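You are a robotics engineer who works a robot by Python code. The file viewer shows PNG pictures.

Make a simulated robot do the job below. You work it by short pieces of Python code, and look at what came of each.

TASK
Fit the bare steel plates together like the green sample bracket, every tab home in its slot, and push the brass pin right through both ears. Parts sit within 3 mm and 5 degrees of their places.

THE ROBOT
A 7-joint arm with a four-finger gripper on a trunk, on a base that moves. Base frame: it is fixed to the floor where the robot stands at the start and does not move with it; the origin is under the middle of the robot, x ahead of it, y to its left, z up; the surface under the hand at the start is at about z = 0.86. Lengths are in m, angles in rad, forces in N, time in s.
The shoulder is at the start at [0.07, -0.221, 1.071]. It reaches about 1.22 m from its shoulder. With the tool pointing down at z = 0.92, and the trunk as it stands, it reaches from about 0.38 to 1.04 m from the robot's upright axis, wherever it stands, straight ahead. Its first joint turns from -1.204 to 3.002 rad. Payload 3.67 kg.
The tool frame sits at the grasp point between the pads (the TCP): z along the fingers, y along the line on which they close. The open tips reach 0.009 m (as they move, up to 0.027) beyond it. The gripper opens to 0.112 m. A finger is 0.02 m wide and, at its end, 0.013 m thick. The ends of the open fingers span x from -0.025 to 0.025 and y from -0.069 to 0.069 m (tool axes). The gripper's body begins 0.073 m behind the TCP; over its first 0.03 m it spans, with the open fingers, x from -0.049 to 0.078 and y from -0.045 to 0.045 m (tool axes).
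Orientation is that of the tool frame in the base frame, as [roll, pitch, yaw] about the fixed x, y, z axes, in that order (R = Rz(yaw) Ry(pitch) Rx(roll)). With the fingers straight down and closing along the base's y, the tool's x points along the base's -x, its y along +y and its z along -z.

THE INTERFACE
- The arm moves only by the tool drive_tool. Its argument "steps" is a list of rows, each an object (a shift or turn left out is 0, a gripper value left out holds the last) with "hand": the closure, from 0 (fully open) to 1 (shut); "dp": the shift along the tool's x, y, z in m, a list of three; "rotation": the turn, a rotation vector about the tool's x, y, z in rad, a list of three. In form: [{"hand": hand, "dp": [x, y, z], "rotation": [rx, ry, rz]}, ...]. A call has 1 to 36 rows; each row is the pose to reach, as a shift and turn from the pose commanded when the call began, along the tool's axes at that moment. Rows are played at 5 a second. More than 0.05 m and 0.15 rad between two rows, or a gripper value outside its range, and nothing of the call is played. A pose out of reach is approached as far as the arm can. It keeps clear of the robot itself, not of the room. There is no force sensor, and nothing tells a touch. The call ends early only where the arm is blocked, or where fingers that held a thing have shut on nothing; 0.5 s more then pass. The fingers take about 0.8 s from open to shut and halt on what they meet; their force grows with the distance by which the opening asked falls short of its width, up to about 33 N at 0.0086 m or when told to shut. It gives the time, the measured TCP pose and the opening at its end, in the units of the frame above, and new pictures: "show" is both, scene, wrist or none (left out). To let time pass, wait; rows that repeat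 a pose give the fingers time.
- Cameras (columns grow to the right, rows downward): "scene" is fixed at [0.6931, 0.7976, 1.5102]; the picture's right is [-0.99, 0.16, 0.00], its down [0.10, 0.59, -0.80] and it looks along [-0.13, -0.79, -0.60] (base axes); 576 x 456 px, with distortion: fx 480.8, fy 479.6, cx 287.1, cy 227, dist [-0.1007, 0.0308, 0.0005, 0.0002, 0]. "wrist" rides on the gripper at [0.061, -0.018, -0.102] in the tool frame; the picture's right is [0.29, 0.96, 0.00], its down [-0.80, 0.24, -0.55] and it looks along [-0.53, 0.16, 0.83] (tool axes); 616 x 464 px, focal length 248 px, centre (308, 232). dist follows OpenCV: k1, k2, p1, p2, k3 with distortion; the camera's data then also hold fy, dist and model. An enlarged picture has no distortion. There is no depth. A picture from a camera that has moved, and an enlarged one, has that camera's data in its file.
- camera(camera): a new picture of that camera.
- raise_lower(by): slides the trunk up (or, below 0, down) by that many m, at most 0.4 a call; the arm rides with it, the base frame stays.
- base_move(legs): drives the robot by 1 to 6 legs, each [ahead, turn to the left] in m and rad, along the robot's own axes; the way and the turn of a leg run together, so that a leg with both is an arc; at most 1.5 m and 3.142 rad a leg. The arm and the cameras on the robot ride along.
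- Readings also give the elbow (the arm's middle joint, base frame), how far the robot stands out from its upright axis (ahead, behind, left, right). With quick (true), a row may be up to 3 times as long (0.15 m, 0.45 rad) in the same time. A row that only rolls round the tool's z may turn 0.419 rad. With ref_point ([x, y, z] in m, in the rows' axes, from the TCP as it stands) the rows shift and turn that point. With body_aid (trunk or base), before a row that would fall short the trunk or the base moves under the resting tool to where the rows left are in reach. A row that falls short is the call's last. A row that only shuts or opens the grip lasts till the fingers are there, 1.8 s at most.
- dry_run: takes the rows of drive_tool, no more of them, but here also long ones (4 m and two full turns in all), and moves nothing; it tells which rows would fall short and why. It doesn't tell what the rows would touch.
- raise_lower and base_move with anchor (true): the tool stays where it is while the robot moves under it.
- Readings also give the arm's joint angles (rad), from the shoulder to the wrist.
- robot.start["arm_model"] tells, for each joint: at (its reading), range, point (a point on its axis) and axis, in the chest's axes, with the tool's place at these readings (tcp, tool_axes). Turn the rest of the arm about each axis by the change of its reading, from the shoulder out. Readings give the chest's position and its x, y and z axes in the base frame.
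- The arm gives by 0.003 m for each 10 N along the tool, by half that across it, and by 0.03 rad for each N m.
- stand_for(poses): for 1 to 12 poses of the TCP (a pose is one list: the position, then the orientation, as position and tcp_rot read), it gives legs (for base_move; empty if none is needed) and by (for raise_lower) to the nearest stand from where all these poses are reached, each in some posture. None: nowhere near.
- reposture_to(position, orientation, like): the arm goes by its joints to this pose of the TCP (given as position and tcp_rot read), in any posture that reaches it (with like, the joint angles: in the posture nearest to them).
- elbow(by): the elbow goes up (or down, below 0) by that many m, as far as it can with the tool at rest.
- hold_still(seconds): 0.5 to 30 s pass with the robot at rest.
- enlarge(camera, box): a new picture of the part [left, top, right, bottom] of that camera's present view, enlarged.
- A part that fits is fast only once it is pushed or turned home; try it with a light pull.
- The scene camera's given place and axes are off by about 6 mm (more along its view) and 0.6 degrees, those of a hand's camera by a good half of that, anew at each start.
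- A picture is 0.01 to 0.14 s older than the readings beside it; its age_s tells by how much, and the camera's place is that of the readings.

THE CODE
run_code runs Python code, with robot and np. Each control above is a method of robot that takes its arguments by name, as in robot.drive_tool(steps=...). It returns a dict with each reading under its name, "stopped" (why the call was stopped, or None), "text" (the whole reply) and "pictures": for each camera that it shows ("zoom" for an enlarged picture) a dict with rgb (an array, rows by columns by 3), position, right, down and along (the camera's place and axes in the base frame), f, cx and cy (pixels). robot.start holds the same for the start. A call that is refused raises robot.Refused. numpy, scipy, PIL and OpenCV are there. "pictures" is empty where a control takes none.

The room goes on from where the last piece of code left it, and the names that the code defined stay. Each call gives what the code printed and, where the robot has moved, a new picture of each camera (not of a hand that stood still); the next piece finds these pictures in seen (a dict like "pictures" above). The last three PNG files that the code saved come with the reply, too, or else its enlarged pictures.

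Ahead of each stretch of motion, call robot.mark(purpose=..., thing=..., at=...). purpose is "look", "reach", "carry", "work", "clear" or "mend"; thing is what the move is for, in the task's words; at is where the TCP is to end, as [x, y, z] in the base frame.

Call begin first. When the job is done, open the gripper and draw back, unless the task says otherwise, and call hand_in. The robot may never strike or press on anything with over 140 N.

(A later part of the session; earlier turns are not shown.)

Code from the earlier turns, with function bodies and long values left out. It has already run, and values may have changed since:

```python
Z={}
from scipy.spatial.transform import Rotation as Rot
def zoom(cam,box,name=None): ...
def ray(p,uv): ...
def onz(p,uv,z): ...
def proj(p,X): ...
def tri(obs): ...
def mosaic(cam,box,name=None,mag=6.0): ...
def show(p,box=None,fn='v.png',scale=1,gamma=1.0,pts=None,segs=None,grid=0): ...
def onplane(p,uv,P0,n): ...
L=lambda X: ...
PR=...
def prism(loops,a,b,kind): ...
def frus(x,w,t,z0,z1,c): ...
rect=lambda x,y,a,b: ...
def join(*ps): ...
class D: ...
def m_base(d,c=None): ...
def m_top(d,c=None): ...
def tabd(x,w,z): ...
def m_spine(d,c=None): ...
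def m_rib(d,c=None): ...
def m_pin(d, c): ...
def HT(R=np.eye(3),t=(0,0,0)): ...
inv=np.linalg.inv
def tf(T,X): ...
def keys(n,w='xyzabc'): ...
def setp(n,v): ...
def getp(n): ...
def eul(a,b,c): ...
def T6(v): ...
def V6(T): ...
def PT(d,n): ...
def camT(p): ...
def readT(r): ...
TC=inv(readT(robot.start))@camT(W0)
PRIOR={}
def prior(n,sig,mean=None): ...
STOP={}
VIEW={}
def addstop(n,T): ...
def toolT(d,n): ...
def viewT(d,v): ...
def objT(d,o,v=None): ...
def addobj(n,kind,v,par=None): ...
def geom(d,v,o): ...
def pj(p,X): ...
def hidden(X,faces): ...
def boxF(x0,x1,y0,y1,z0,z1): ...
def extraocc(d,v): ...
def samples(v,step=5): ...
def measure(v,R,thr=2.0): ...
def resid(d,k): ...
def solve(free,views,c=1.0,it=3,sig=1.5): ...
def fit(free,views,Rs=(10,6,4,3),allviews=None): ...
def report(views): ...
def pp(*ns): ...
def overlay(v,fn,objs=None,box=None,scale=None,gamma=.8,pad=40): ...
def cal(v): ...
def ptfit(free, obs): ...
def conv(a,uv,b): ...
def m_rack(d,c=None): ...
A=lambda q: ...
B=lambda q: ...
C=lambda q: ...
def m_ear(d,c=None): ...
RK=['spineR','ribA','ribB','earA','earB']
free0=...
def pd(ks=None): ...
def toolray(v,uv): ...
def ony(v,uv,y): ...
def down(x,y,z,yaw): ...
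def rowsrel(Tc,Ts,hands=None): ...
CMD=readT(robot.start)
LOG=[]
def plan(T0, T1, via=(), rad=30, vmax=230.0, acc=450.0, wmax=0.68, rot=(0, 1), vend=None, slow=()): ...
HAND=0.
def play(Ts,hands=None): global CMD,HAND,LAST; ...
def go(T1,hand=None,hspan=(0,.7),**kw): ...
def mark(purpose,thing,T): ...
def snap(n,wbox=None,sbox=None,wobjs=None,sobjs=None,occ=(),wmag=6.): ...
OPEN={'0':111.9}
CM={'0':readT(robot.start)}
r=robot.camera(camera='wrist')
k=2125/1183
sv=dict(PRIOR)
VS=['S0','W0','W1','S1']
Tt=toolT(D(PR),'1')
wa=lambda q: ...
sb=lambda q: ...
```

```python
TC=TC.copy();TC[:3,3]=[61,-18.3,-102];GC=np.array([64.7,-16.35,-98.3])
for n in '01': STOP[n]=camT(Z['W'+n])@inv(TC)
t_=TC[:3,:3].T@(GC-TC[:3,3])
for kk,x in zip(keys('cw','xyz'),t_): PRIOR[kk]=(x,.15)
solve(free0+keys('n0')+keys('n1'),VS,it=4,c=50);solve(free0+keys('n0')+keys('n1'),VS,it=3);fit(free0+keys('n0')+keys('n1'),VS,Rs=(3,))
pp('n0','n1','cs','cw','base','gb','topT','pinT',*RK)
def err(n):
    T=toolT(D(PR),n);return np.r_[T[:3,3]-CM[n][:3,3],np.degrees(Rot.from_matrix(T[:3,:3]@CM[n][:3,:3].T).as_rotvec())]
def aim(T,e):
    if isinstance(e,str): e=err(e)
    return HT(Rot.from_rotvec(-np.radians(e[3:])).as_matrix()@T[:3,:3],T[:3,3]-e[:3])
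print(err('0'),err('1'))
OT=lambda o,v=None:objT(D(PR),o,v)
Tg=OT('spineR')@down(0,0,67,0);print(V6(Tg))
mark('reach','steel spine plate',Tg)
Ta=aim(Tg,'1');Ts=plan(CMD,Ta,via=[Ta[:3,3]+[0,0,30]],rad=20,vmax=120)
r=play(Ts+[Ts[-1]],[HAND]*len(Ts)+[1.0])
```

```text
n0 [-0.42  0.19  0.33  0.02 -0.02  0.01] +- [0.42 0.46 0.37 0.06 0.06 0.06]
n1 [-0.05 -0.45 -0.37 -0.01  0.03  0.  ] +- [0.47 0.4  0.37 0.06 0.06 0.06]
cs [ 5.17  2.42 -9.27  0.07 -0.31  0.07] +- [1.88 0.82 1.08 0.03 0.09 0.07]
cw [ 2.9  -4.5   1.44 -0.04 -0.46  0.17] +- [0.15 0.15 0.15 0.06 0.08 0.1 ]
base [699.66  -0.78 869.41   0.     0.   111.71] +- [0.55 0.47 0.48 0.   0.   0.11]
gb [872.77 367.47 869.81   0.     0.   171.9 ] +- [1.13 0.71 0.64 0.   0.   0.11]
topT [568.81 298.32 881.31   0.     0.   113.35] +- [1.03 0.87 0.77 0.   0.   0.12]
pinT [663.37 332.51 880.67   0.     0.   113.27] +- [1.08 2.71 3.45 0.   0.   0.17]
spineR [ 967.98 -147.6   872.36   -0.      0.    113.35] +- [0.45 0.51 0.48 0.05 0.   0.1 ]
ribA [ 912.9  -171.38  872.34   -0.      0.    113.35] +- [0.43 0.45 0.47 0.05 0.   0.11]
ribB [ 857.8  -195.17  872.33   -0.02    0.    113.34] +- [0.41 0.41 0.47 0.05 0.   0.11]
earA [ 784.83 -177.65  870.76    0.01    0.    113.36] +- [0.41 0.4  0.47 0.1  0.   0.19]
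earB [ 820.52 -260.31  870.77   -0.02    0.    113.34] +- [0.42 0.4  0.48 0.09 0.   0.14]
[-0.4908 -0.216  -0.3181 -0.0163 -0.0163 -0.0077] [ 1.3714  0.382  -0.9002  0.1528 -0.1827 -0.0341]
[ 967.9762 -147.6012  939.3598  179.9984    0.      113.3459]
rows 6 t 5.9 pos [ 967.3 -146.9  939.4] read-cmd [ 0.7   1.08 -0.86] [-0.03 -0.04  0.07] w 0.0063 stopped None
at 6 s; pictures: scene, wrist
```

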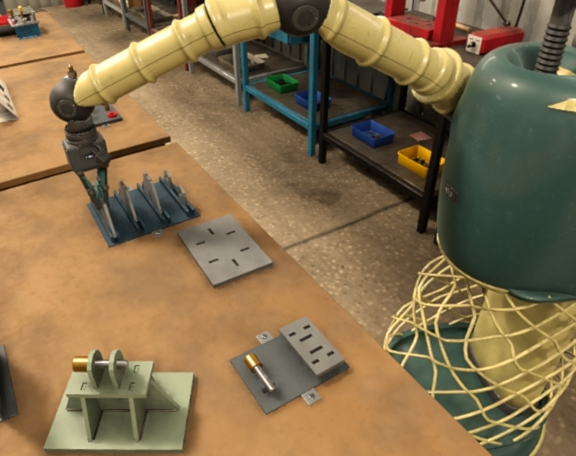

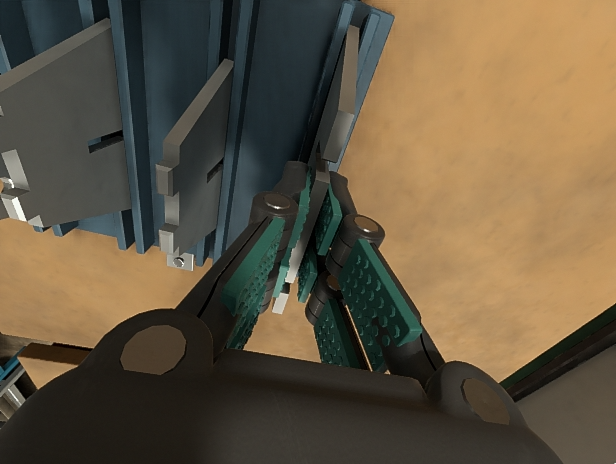

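```python
def fingerboxes(w):
    h=w/2;F=[]
    for s in(-1,1):
        for x0,x1 in[(4,26.5),(-26.5,-4)]:
            F+=boxF(x0,x1,s*(h-.0),s*(h+15),-22,27.5 if w<70 else 20)+boxF(x0,x1,s*(h+2),s*(h+24),-36,-10)
            F+=prism([[(s*(h+2),-30),(s*(h+24),-30),(s*42,-76),(s*17,-76)]],x0,x1,'h')[1][:0]
            E_,F_=prism([[(s*(h+2),-30),(s*(h+24),-30),(s*42,-76),(s*17,-76)]],x0,x1,'v');F+=[[[(q[1],q[0],q[2]) for q in lp] for lp in f] for f in F_]
        F+=boxF(-27,27,s*18,s*39,-90,-67)
    return F+boxF(-27,27,-45,45,-90,-77)
def extraocc(d,v):
    n=VIEW[v]['stop'];T=inv(viewT(d,v))@toolT(d,n)
    return [[tf(T,lp) for lp in f] for f in fingerboxes(OPEN[n])]
addobj('spineH','spine',V6(inv(down(0,0,67,0))),'tool')
snap('2',[0,0,400,320],[60,130,150,250],['spineH','ribA','ribB'],['spineH','ribA'],['rack'])
def loose(n,s=1.5,a=.3):
    for kk in keys('n'+n): PRIOR[kk]=(0,s if kk[-1] in 'xyz' else a)
loose('2',.5,.08)
fit(keys('n2')+keys('spineH'),['W2','S2'],Rs=(20,12,6,3,3));report(['W2','S2']);pp('n2','spineH');print(err('2'),V6(inv(OT('spineR'))@OT('spineH','W2')))
overlay('W2','a.png');overlay('S2','b.png',box=[0,0,600,700])
```

```text
cam-derived tool minus reading [ 0.03  0.68 -0.37  0.04  0.07  0.1 ]
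('W2', 'spineH') 494 med 0.13 in1 0.99
('W2', 'ribA') 627 med 0.09 in1 0.99
('W2', 'ribB') 604 med 0.10 in1 1.00
('S2', 'spineH') 128 med 0.17 in1 0.93
('S2', 'ribA') 146 med 0.11 in1 0.98
n2 [ 0.13 -1.15  0.69  0.03 -0.   -0.07] +- [0.02 0.01 0.03 0.01 0.01 0.01]
spineH [  -0.5     0.42   66.66 -180.67    0.04    0.07] +- [0.03 0.03 0.05 0.02 0.02 0.01]
[ 0.1932  1.048  -1.1747 -0.0018  0.0524  0.0301] [ 0.5229  0.7241  0.0666 -0.3879  0.0125 -0.001 ]
at 6 s; pictures: a.png, b.png
```

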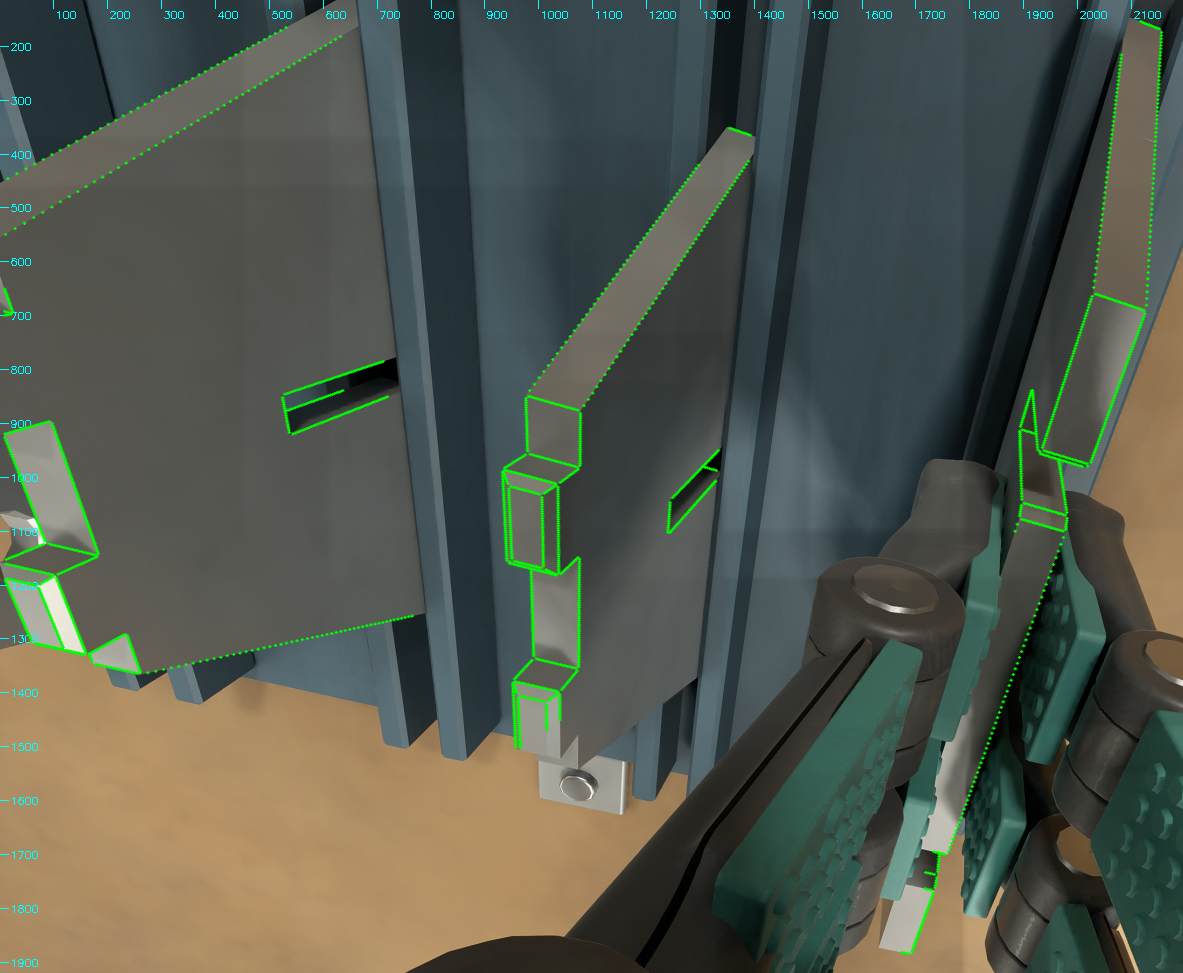

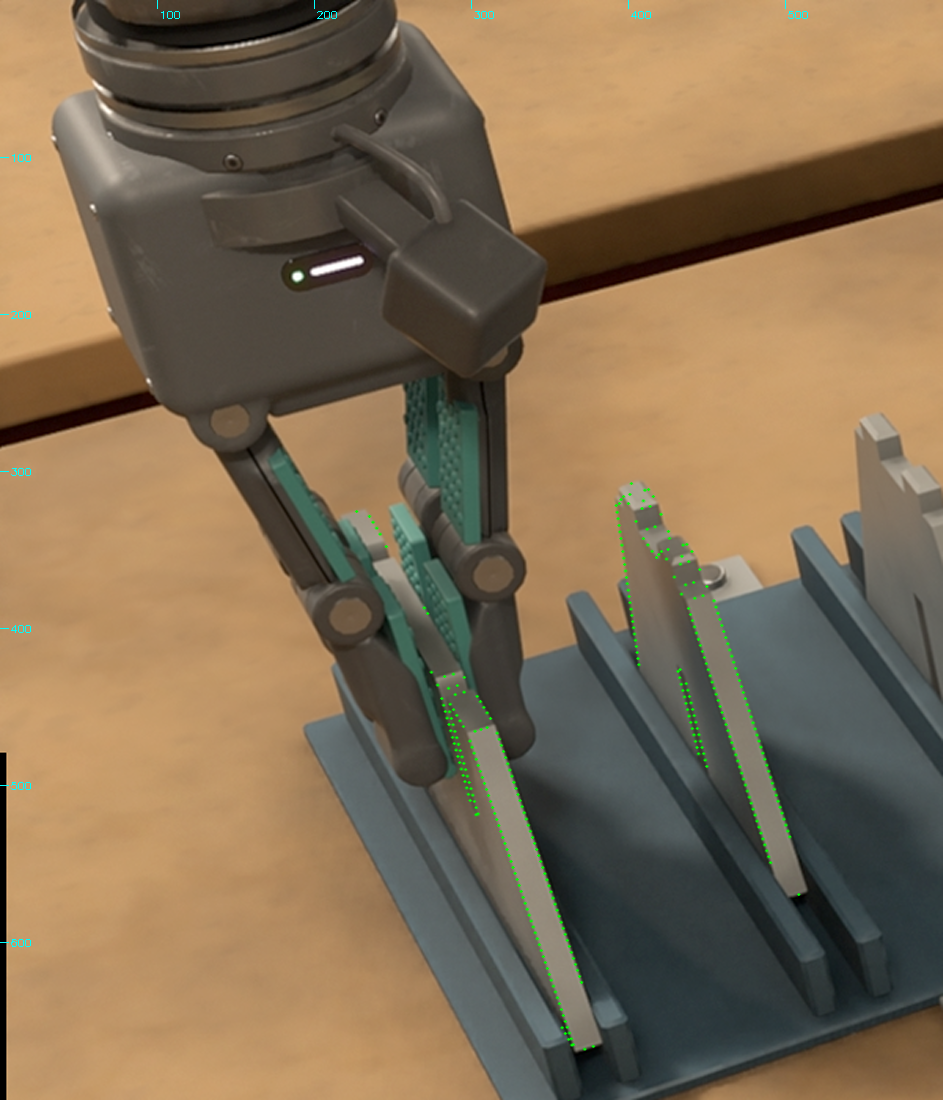

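```python
Th=inv(down(0.5,0,66.7,0))
Tend=OT('base')@inv(Th)
mark('carry','steel spine plate',Tend)
T1=aim(OT('base')@T6([0,0,17,0,0,0])@inv(Th),np.array([.3,.5,-1,0,0,0]))
p0=CMD[:3,3];p1=T1[:3,3]
r=go(T1,via=[(p0[0],p0[1],1050),(p1[0],p1[1],1030)],rad=[(70,60),(130,60)],slow=[(0,25,90)],rot=(.2,.8))
```

```text
rows 14 t 9.1 pos [699.6   0.9 954.2] read-cmd [0.42 1.71 0.09] [-0.07  0.01  0.02] w 0.0063 stopped None
at 9 s; pictures: scene, wrist
```

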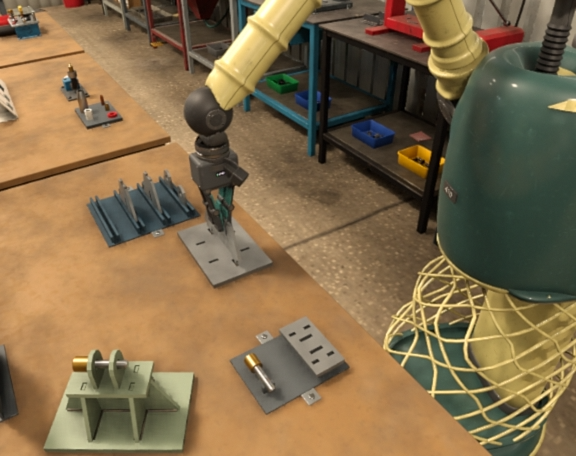

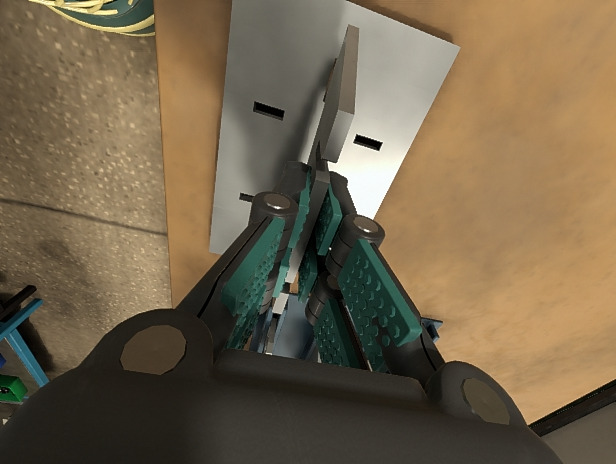

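```python
def avgT(A,B): return A@T6(V6(inv(A)@B)/2)
def snap(n,wbox=None,sbox=None,wobjs=None,sobjs=None,occ=(),wmag=6.):
    addstop(n,readT(LAST));OPEN[n]=LAST['gripper_width']*1000;CM[n]=CMD.copy();loose(n,.45,.06)
    if wbox is not None:
        p=mosaic('wrist',wbox,'W'+n,wmag);VIEW['W'+n]=dict(stop=n,objs=list(wobjs),occ=list(occ))
        STOP[n]=avgT(STOP[n],camT(p)@inv(TC))
    if sbox is not None:
        mosaic('scene',sbox,'S'+n);VIEW['S'+n]=dict(stop=n,objs=list(sobjs),occ=list(occ))
for n,r_ in [('0',robot.start),('1',LOG[0][1]),('2',LOG[1][1])]:
    T=toolT(D(PR),n);STOP[n]=avgT(readT(r_),camT(Z['W'+n])@inv(TC));setp('n'+n,V6(inv(STOP[n])@T));loose(n,.45,.06)
addobj('spineH3','spine',getp('spineH'),'tool')
snap('3',[200,0,470,320],[172,185,278,290],['spineH3','base'],['spineH3','base'])
fit(keys('n3')+keys('spineH3')+['tabL'],['W3','S3'],Rs=(16,10,6,3,3));report(['W3','S3']);pp('n3','spineH3');print(err('3'),V6(inv(OT('base'))@OT('spineH3','W3')));pd(['tabL'])
overlay('W3','a.png');overlay('S3','b.png')
```

```text
('W3', 'spineH3') 602 med 0.11 in1 0.99
('W3', 'base') 430 med 0.33 in1 0.98
('S3', 'spineH3') 164 med 0.12 in1 0.96
('S3', 'base') 448 med 0.14 in1 0.99
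n3 [-0.33 -0.42 -0.49  0.03  0.03 -0.09] +- [0.07 0.05 0.05 0.03 0.04 0.01]
spineH3 [  -0.49    0.46   66.68 -180.72    0.03    0.05] +- [0.02 0.02 0.05 0.01 0.02 0.01]
[-0.2404  0.9651  0.1654 -0.0284  0.0777  0.0729] [ 0.6418 -0.0394 18.1809 -0.6378 -0.0366  0.02  ]
{'tabL': (9.14, 0.23)}
at 9 s; pictures: a.png, b.png
```

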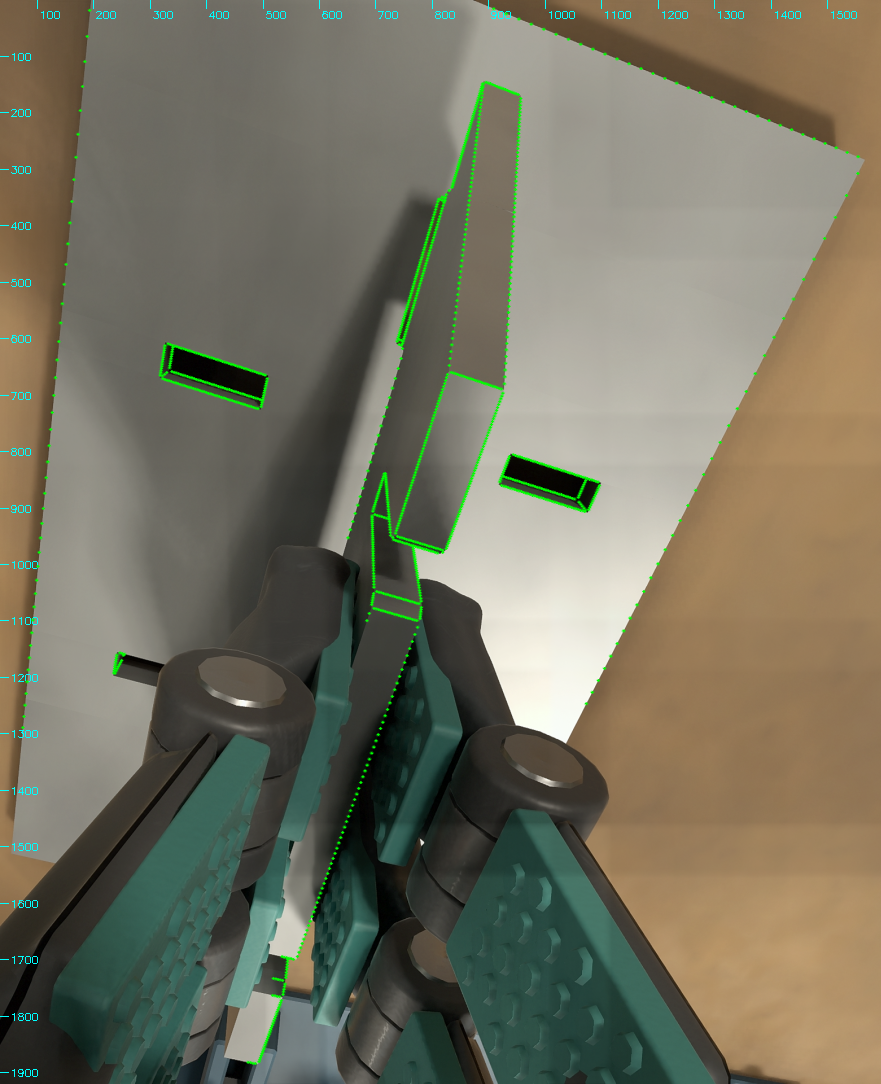

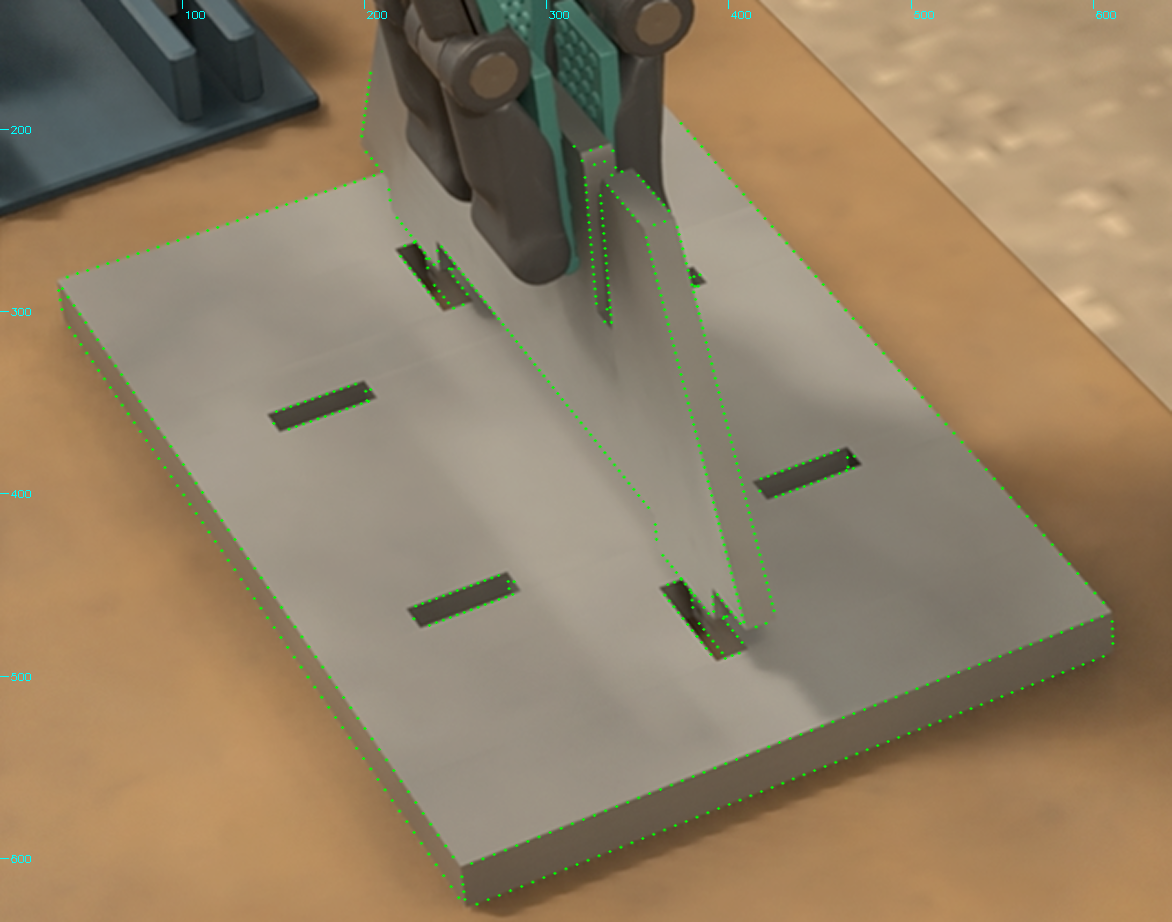

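```python
VS=['S0','W0','W1','S1','W2','S2','W3','S3'];PRIOR['tabL']=(8.8,.3)
freeG=free0+sum([keys('n'+n) for n in '0123'],[])+keys('spineH')+keys('spineH3')
fit(freeG,VS,Rs=(3,3));report(['W3','S3']);pp('n0','n1','n2','n3','cs','cw','base',*RK);print([err(n).round(2) for n in '0123'])
def rel(a,b,v): return V6(inv(OT(a,v))@OT(b,v)).round(2)
print(rel('base','spineH3','W3'))
def place(parent,pose,held,n,z=0): return aim(OT(parent)@T6([0,0,z,0,0,0])@T6(pose)@inv(PT(D(PR),held)),n)
assert np.abs(rel('base','spineH3','W3')[:2]).max()<1.5
mark('work','steel spine plate',place('base',[0]*6,'spineH3','3',0))
r=play([place('base',[0]*6,'spineH3','3',z) for z in (15,12,10,8,6,3,0,-3,-5)])
```

```text
('W3', 'spineH3') 601 med 0.09 in1 0.99
('W3', 'base') 435 med 0.08 in1 0.99
('S3', 'spineH3') 164 med 0.10 in1 0.96
('S3', 'base') 448 med 0.09 in1 0.99
n0 [-0.34  0.27  0.24 -0.   -0.02  0.04] +- [0.35 0.34 0.27 0.04 0.04 0.03]
n1 [-0.29 -0.01 -0.11 -0.01 -0.03  0.01] +- [0.28 0.26 0.24 0.04 0.03 0.03]
n2 [ 0.31 -0.38  0.38  0.01  0.03  0.01] +- [0.28 0.26 0.24 0.04 0.03 0.03]
n3 [-0.17 -0.01 -0.54  0.    0.03 -0.06] +- [0.29 0.33 0.24 0.04 0.05 0.03]
cs [ 5.04  2.98 -9.54  0.09 -0.32  0.08] +- [1.17 0.61 0.86 0.03 0.06 0.04]
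cw [ 2.91 -4.49  1.45 -0.04 -0.45  0.12] +- [0.15 0.15 0.15 0.04 0.05 0.07]
base [700.01  -0.47 869.43   0.     0.   111.71] +- [0.32 0.31 0.33 0.   0.   0.07]
spineR [ 968.35 -147.29  872.4    -0.02    0.    113.36] +- [0.31 0.34 0.34 0.04 0.   0.07]
ribA [ 913.27 -171.08  872.39   -0.02    0.    113.36] +- [0.29 0.3  0.33 0.04 0.   0.07]
ribB [ 858.17 -194.87  872.38   -0.02    0.    113.36] +- [0.29 0.28 0.33 0.04 0.   0.07]
earA [ 785.19 -177.36  870.84    0.01    0.    113.37] +- [0.29 0.28 0.34 0.1  0.   0.17]
earB [ 820.9  -260.01  870.83   -0.03    0.    113.35] +- [0.32 0.29 0.34 0.09 0.   0.12]
[array([-0.12,  0.07, -0.23,  0.  , -0.01, -0.04]), array([ 1.68,  0.68, -0.77,  0.18, -0.22, -0.06]), array([ 0.52,  1.36, -1.06,  0.01,  0.02,  0.  ]), array([ 0.08,  1.26,  0.22, -0.02,  0.05,  0.05])]
[ 0.62 -0.03 18.15 -0.63 -0.03  0.04]
rows 9 t 11.1 pos [700.8   0.1 937.2] read-cmd [0.75 1.19 6.24] [-0.11  0.05  0.17] w 0.0063 stopped None
at 11 s; pictures: scene, wrist
```

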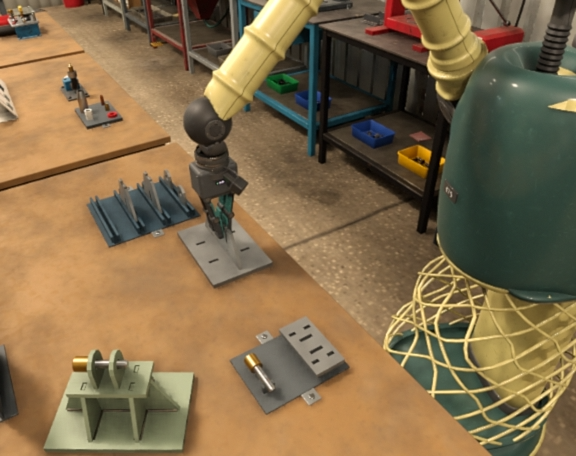

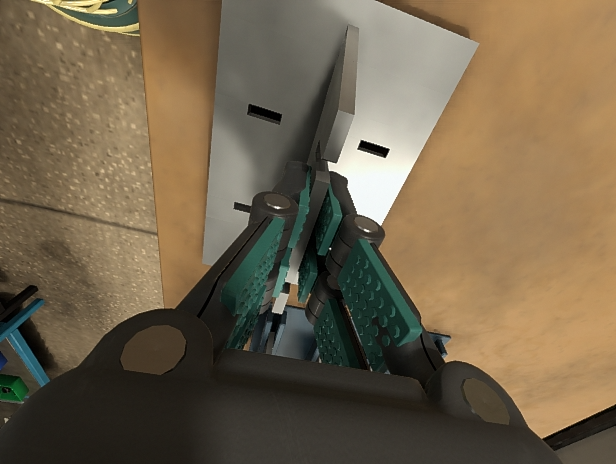

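```python
def check(n,held,kind,init,others,wbox,sbox,ref,extra=(),Rs=(12,8,5,3,3),pics=True,occ=()):
    h=held+n;addobj(h,kind,init,'tool');snap(n,wbox,sbox,[h]+others,[h]+others,occ);vs=['W'+n,'S'+n]
    fit(keys('n'+n)+keys(h),vs,Rs=Rs)
    if extra: fit(keys('n'+n)+keys(h)+list(extra),vs,Rs=(5,3,3))
    report(vs);pp('n'+n,h);print('err',err(n).round(2),'rel',rel(ref,h,'W'+n))
    if pics: overlay('W'+n,'a.png');overlay('S'+n,'b.png')
    return h
addobj('base4','base',getp('base'))
check('4','spineH','spine',getp('spineH3'),['base4'],[190,0,485,320],[172,195,278,290],'base4',extra=keys('base4','xyc'),pics=False);pp('base','base4')
show(Z['S4'],None,'a.png',2,gamma=.8)
```

```text
('W4', 'spineH4') 540 med 0.09 in1 0.99
('W4', 'base4') 432 med 0.10 in1 0.99
('S4', 'spineH4') 129 med 0.16 in1 0.98
('S4', 'base4') 413 med 0.07 in1 0.99
n4 [-0.83 -0.43  0.23  0.06 -0.03  0.02] +- [0.07 0.05 0.05 0.03 0.04 0.03]
spineH4 [  -0.47    0.36   66.75 -180.57    0.1     0.02] +- [0.03 0.02 0.05 0.02 0.02 0.01]
err [ 0.33  1.36  5.2  -0.06  0.05  0.1 ] rel [ 0.08 -0.14 -0.02  0.13 -0.03  0.05]
base [700.01  -0.47 869.43   0.     0.   111.71] +- [0.32 0.31 0.33 0.   0.   0.07]
base4 [700.05  -0.54 869.43   0.     0.   111.7 ] +- [0.04 0.05 0.   0.   0.   0.03]
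at 11 s; pictures: a.png
```

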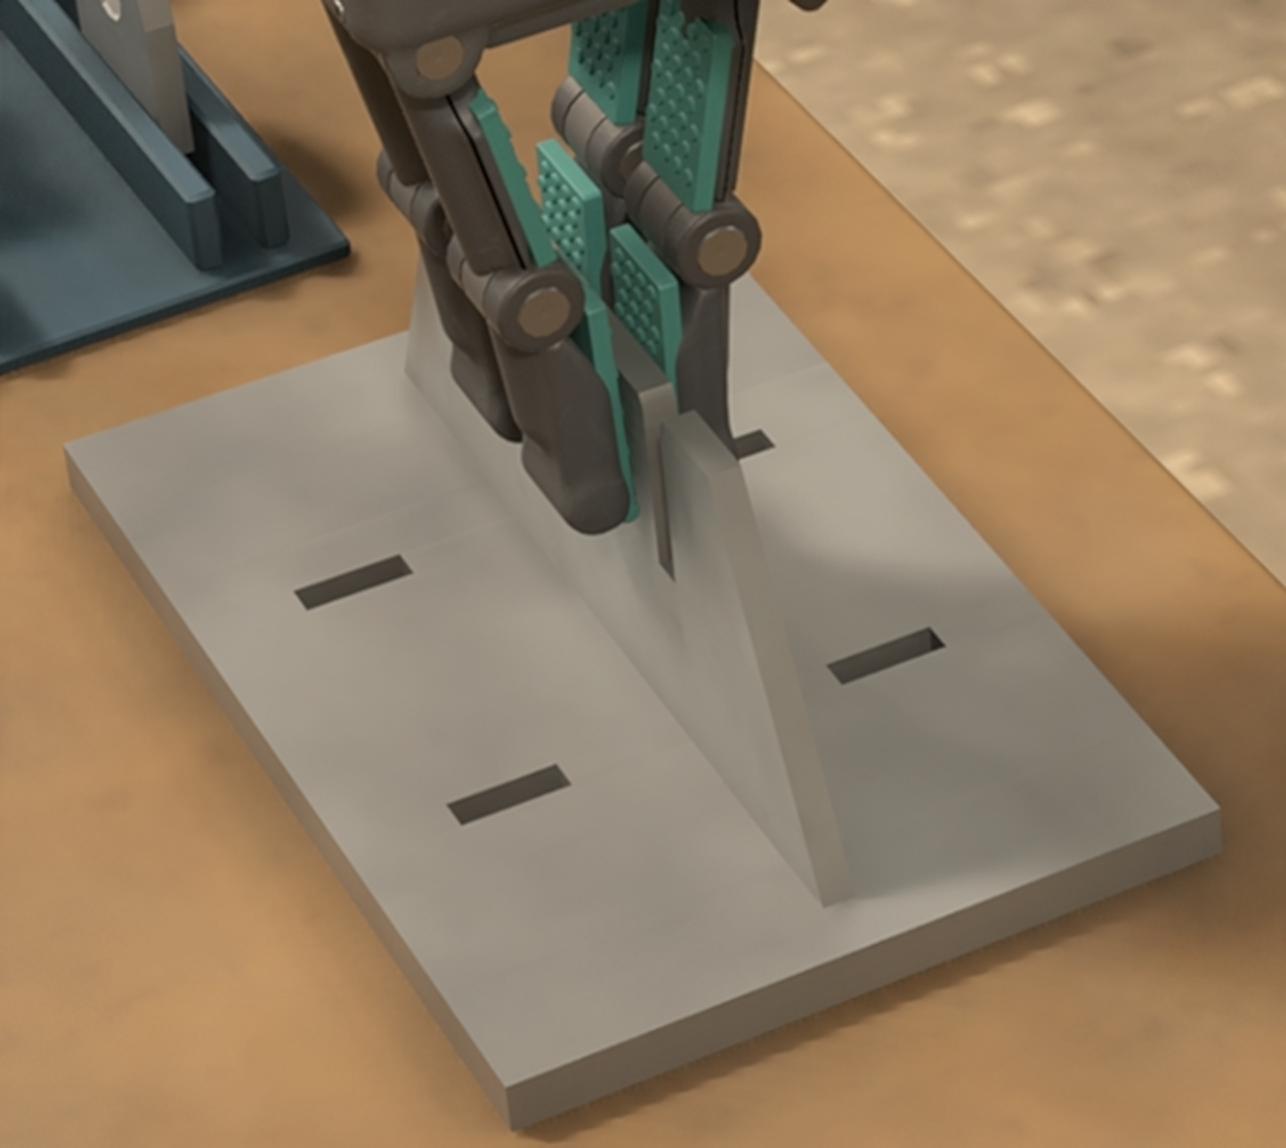

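```python
T=place('base',[0]*6,'spineH3','3',2);mark('work','steel spine plate',T)
r=play([place('base',[0]*6,'spineH3','3',-1),T])
addobj('base5','base',getp('base'))
check('5','spineH','spine',getp('spineH3'),['base5'],[190,0,485,320],[172,195,278,290],'base5',extra=keys('base5','xyzc'),pics=False);pp('base','base5')
show(Z['S5'],None,'a.png',1.4,gamma=.8)
```

```text
rows 2 t 11.9 pos [701.4   0.1 937.7] read-cmd [ 1.35  1.19 -0.26] [-0.14  0.29 -0.01] w 0.0063 stopped None
('W5', 'spineH5') 603 med 0.10 in1 1.00
('W5', 'base5') 440 med 0.10 in1 0.92
('S5', 'spineH5') 120 med 0.10 in1 0.98
('S5', 'base5') 405 med 0.08 in1 0.99
n5 [-0.37 -0.34 -0.35 -0.02 -0.01 -0.04] +- [0.24 0.1  0.22 0.04 0.04 0.03]
spineH5 [  -0.39    0.34   66.71 -180.54    0.19    0.01] +- [0.02 0.02 0.05 0.01 0.02 0.01]
err [ 0.85  1.09  0.21 -0.08  0.22  0.04] rel [-0.28 -0.33  1.96  0.33 -0.17  0.01]
base [700.01  -0.47 869.43   0.     0.   111.71] +- [0.32 0.31 0.33 0.   0.   0.07]
base5 [700.03  -0.49 869.5    0.     0.   111.7 ] +- [0.04 0.26 0.22 0.   0.   0.03]
at 12 s; pictures: scene, wrist, a.png
```

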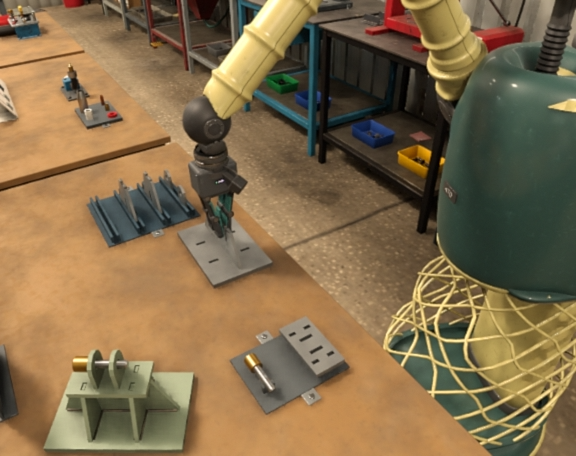

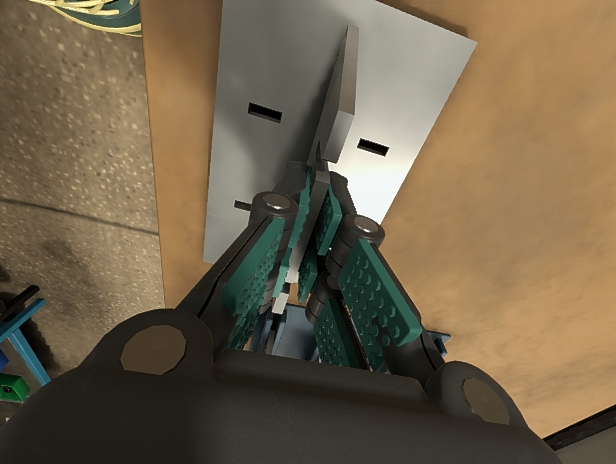

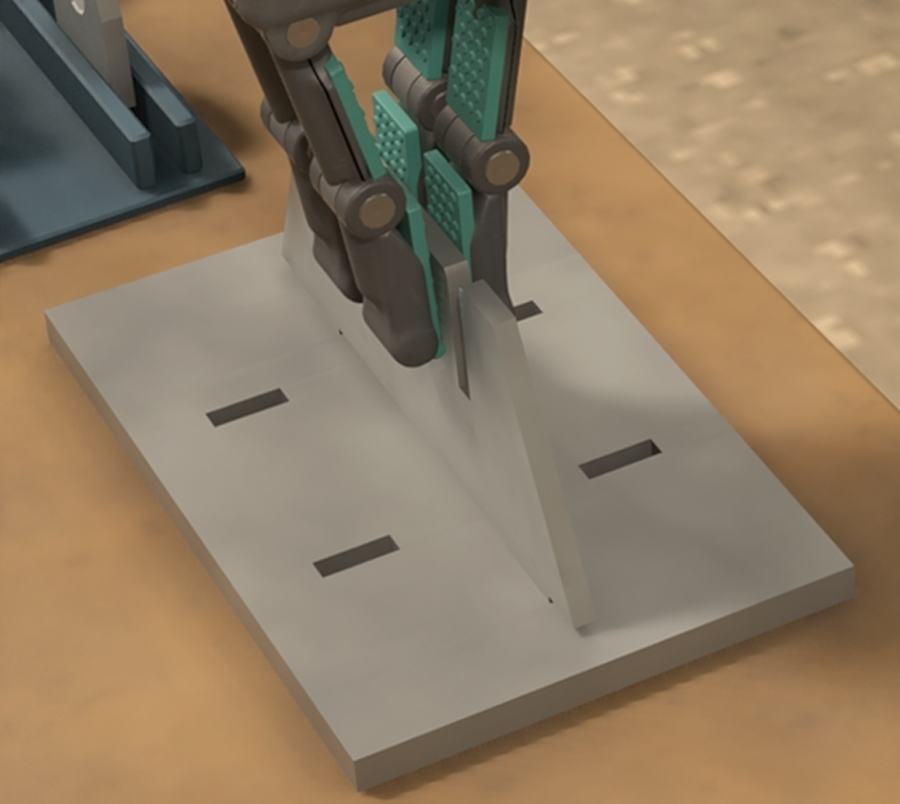

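```python
P_=lambda z:place('base',[0]*6,'spineH5','5',z)
mark('work','steel spine plate',P_(0))
r=play([P_(z) for z in(-1,-6,-11)])
check('6','spineH','spine',getp('spineH5'),['base'],[190,0,485,320],[172,195,278,290],'base',pics=False)
P_=lambda z:place('base',[0]*6,'spineH6','5',z)
r=play([P_(z) for z in(-4,1.5)])
check('7','spineH','spine',getp('spineH6'),['base'],[190,0,485,320],[172,195,278,290],'base',pics=False)
```

```text
rows 3 t 12.7 pos [700.9   0.3 936.4] read-cmd [ 1.7   1.18 11.47] [-0.04 -0.13  0.04] w 0.0063 stopped None
('W6', 'spineH6') 553 med 0.08 in1 0.99
('W6', 'base') 436 med 0.10 in1 0.99
('S6', 'spineH6') 134 med 0.09 in1 0.99
('S6', 'base') 418 med 0.11 in1 0.99
n6 [ 0.41 -0.25  0.38  0.05  0.01  0.03] +- [0.05 0.05 0.05 0.03 0.04 0.01]
spineH6 [  -0.3     0.06   66.71 -180.17    0.32    0.01] +- [0.03 0.02 0.04 0.02 0.02 0.01]
err [ 0.86  0.97 11.19 -0.08 -0.09  0.01] rel [-0.16 -0.02 -0.01  0.08 -0.01 -0.03]
rows 2 t 13.4 pos [701.   -1.3 937.1] read-cmd [ 1.97 -0.42 -0.33] [-0.02  0.16  0.04] w 0.0063 stopped None
('W7', 'spineH7') 552 med 0.08 in1 0.99
('W7', 'base') 377 med 0.09 in1 1.00
('S7', 'spineH7') 136 med 0.10 in1 0.99
('S7', 'base') 420 med 0.14 in1 0.99
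n7 [ 0.61 -0.52 -0.06  0.01  0.01  0.  ] +- [0.05 0.05 0.05 0.04 0.04 0.01]
spineH7 [  -0.28    0.02   66.67 -180.11    0.34    0.01] +- [0.02 0.02 0.04 0.02 0.02 0.01]
err [ 0.68  0.67 -0.28 -0.02  0.19  0.04] rel [-0.25  0.29  1.05  0.01 -0.06  0.  ]
at 13 s; pictures: scene, wrist, 254_zoom.png, 255_zoom.png, 256_zoom.png
```

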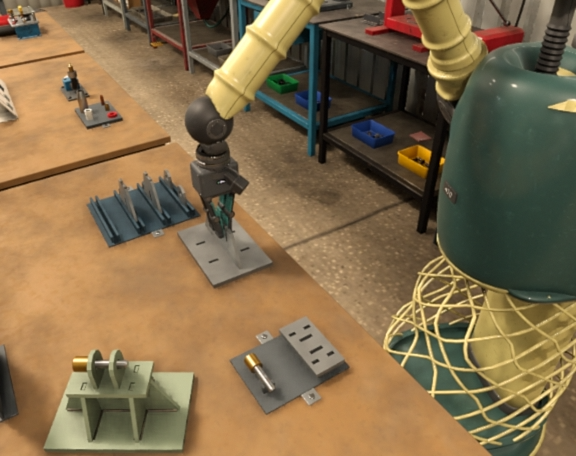

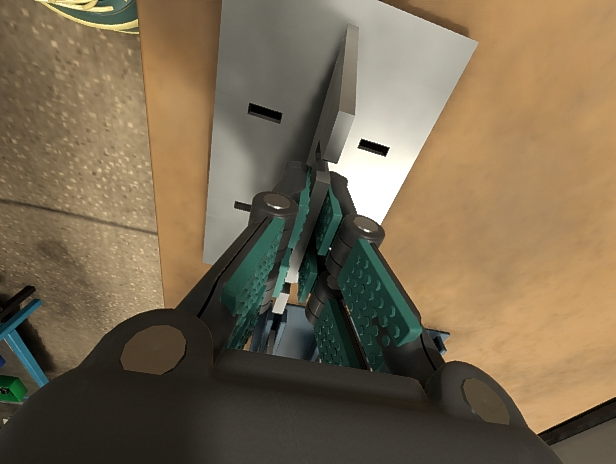

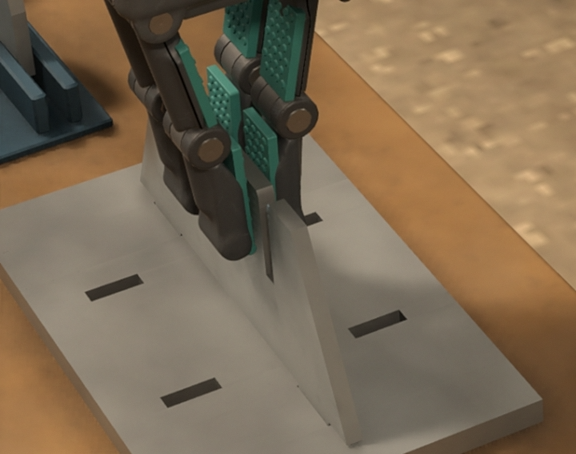

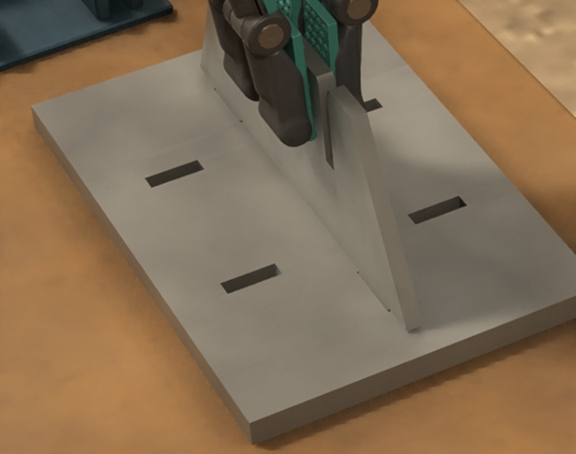

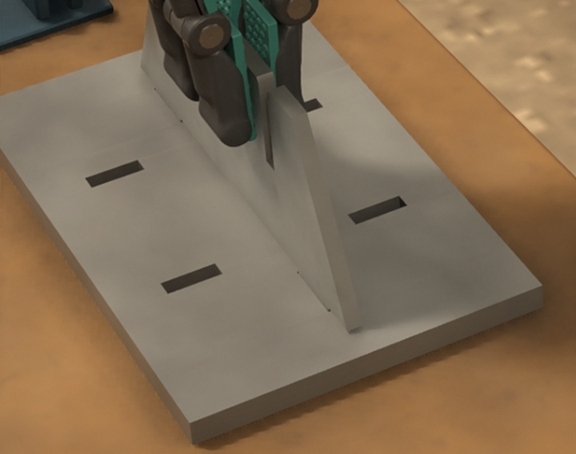

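```python
P_=lambda z:place('base',[0]*6,'spineH7','7',z)
mark('work','steel spine plate',P_(0))
r=play([P_(-1.5)])
mark('clear','steel spine plate',P_(60))
r=play([P_(-1.5)],[.7])
E0=np.array([.7,1.0,-.6,0,0,0])
Tg=OT('ribB')@down(0,0,78,0);mark('reach','first steel rib plate',Tg);Ta=aim(Tg,E0)
p0=CMD[:3,3];p1=Ta[:3,3]
r=go(Ta,via=[(p0[0],p0[1],1015),(p1[0],p1[1],1020)],rad=[(45,70),(70,40)],slow=[(-30,0,100)],rot=(.2,.8))
addobj('spine','spine',[0]*6,'base')
snap('8',[0,0,520,320],[120,150,278,290],['ribA','ribB','earA','earB'],['base','spine','ribA','ribB'],['rack'])
fit(keys('n8')+keys('spine'),['W8','S8'],Rs=(20,12,6,3,3));report(['W8','S8']);pp('n8','spine');print(err('8'),V6(inv(toolT(D(PR),'8'))@OT('ribB')))
overlay('W8','a.png')
```

```text
rows 1 t 14.1 pos [699.1  -0.3 935.8] read-cmd [-0.08  0.17  0.93] [0.04 0.19 0.05] w 0.0063 stopped None
rows 1 t 14.6 pos [699.5  -0.4 935.6] read-cmd [0.32 0.07 0.73] [0.04 0.19 0.05] w 0.0337 stopped None
rows 12 t 17.3 pos [ 857.1 -194.7  951.8] read-cmd [-0.34  1.19  0.82] [-0.02  0.18 -0.14] w 0.0337 stopped None
('W8', 'ribA') 266 med 0.13 in1 0.99
('W8', 'ribB') 642 med 0.10 in1 0.99
('W8', 'earA') 384 med 0.22 in1 0.99
('S8', 'base') 444 med 0.17 in1 0.99
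('S8', 'spine') 240 med 0.06 in1 0.99
('S8', 'ribA') 125 med 0.11 in1 0.99
('S8', 'ribB') 124 med 0.09 in1 0.98
n8 [ 0.63 -0.25  0.39 -0.02  0.07 -0.01] +- [0.01 0.01 0.02 0.01 0.02 0.01]
spine [-0.55  0.28 -0.22  0.03  0.05  0.02] +- [2.28 0.79 1.73 0.11 0.17 0.08]
[-0.3797  1.1301  0.4474  0.0523  0.1624 -0.1325] [ -0.7001   1.1178  79.0443 179.8717  -0.1125  -0.1325]
at 17 s; pictures: scene, wrist, a.png
```

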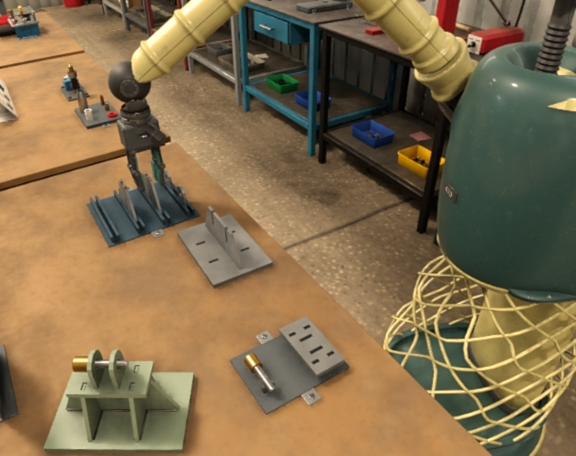

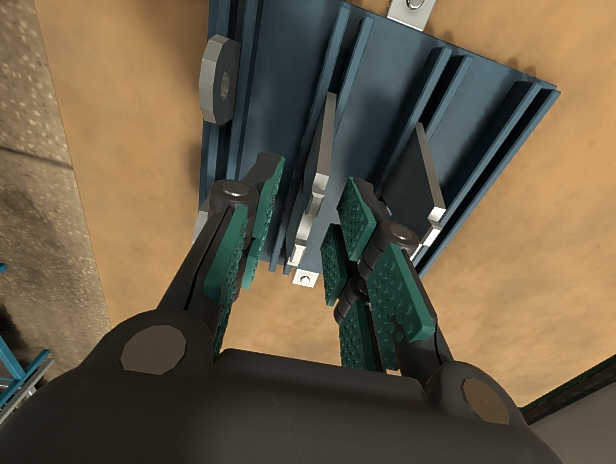

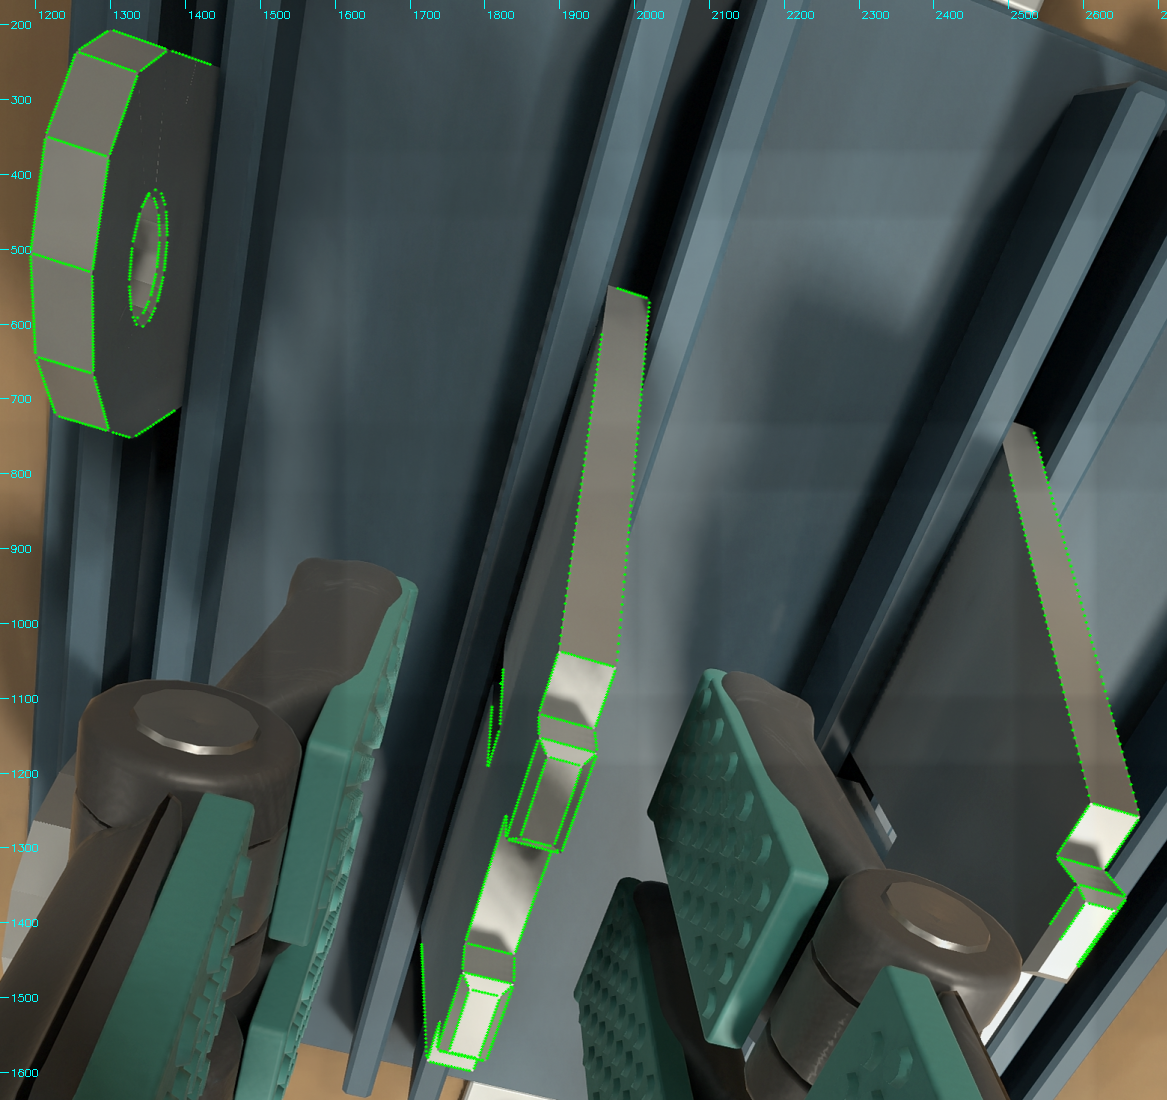

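```python
Tg=OT('ribB')@down(0,0,78.5,0);mark('reach','first steel rib plate',Tg)
r=play([aim(Tg,'8')],[1.0]);assert 0.003<r['gripper_width']<0.009
R1=[-34,0,0,0,0,90];Th=down(0,0,78.5,0)
mark('carry','first steel rib plate',OT('base')@T6(R1)@Th)
T1=aim(OT('base')@T6([0,0,77,0,0,0])@T6(R1)@Th,np.array([.2,.8,0,0,0,0]))
p0=CMD[:3,3];p1=T1[:3,3]
r=go(T1,via=[(p0[0],p0[1],1055),(p1[0],p1[1],1060)],rad=[(65,60),(70,30)],slow=[(0,25,90)],rot=(.22,.92))
h=check('9','ribH','rib',V6(inv(Th)),['base','spine'],[140,30,520,330],[172,150,278,290],'base',extra=keys('spine'),Rs=(20,12,8,4,3));pp('spine')
```

```text
rows 1 t 18.0 pos [ 858.6 -195.3  951.1] read-cmd [0.08 0.72 0.66] [ 0.11 -0.26 -0.27] w 0.0061 stopped None
rows 18 t 22.0 pos [ 713.   -31.6 1025.1] read-cmd [0.61 1.26 0.17] [ 0.01  0.07 -0.02] w 0.0061 stopped None
('W9', 'ribH9') 350 med 0.09 in1 0.98
('W9', 'base') 368 med 0.10 in1 1.00
('W9', 'spine') 319 med 0.04 in1 1.00
('S9', 'ribH9') 227 med 0.12 in1 1.00
('S9', 'base') 445 med 0.14 in1 0.99
('S9', 'spine') 196 med 0.06 in1 0.99
n9 [ 1.37  0.32 -0.04  0.04  0.02 -0.02] +- [0.07 0.1  0.06 0.03 0.03 0.01]
ribH9 [   0.2    -0.35   78.87 -179.71    0.17    0.05] +- [0.04 0.03 0.08 0.02 0.03 0.03]
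err [-0.79  0.5   0.09 -0.05 -0.01 -0.01] rel [-34.33   1.24  76.73   0.34  -0.18  89.94]
spine [-0.28  0.17 -0.09  0.01 -0.04  0.02] +- [0.06 0.05 0.08 0.05 0.06 0.03]
at 22 s; pictures: scene, wrist, a.png, b.png
```

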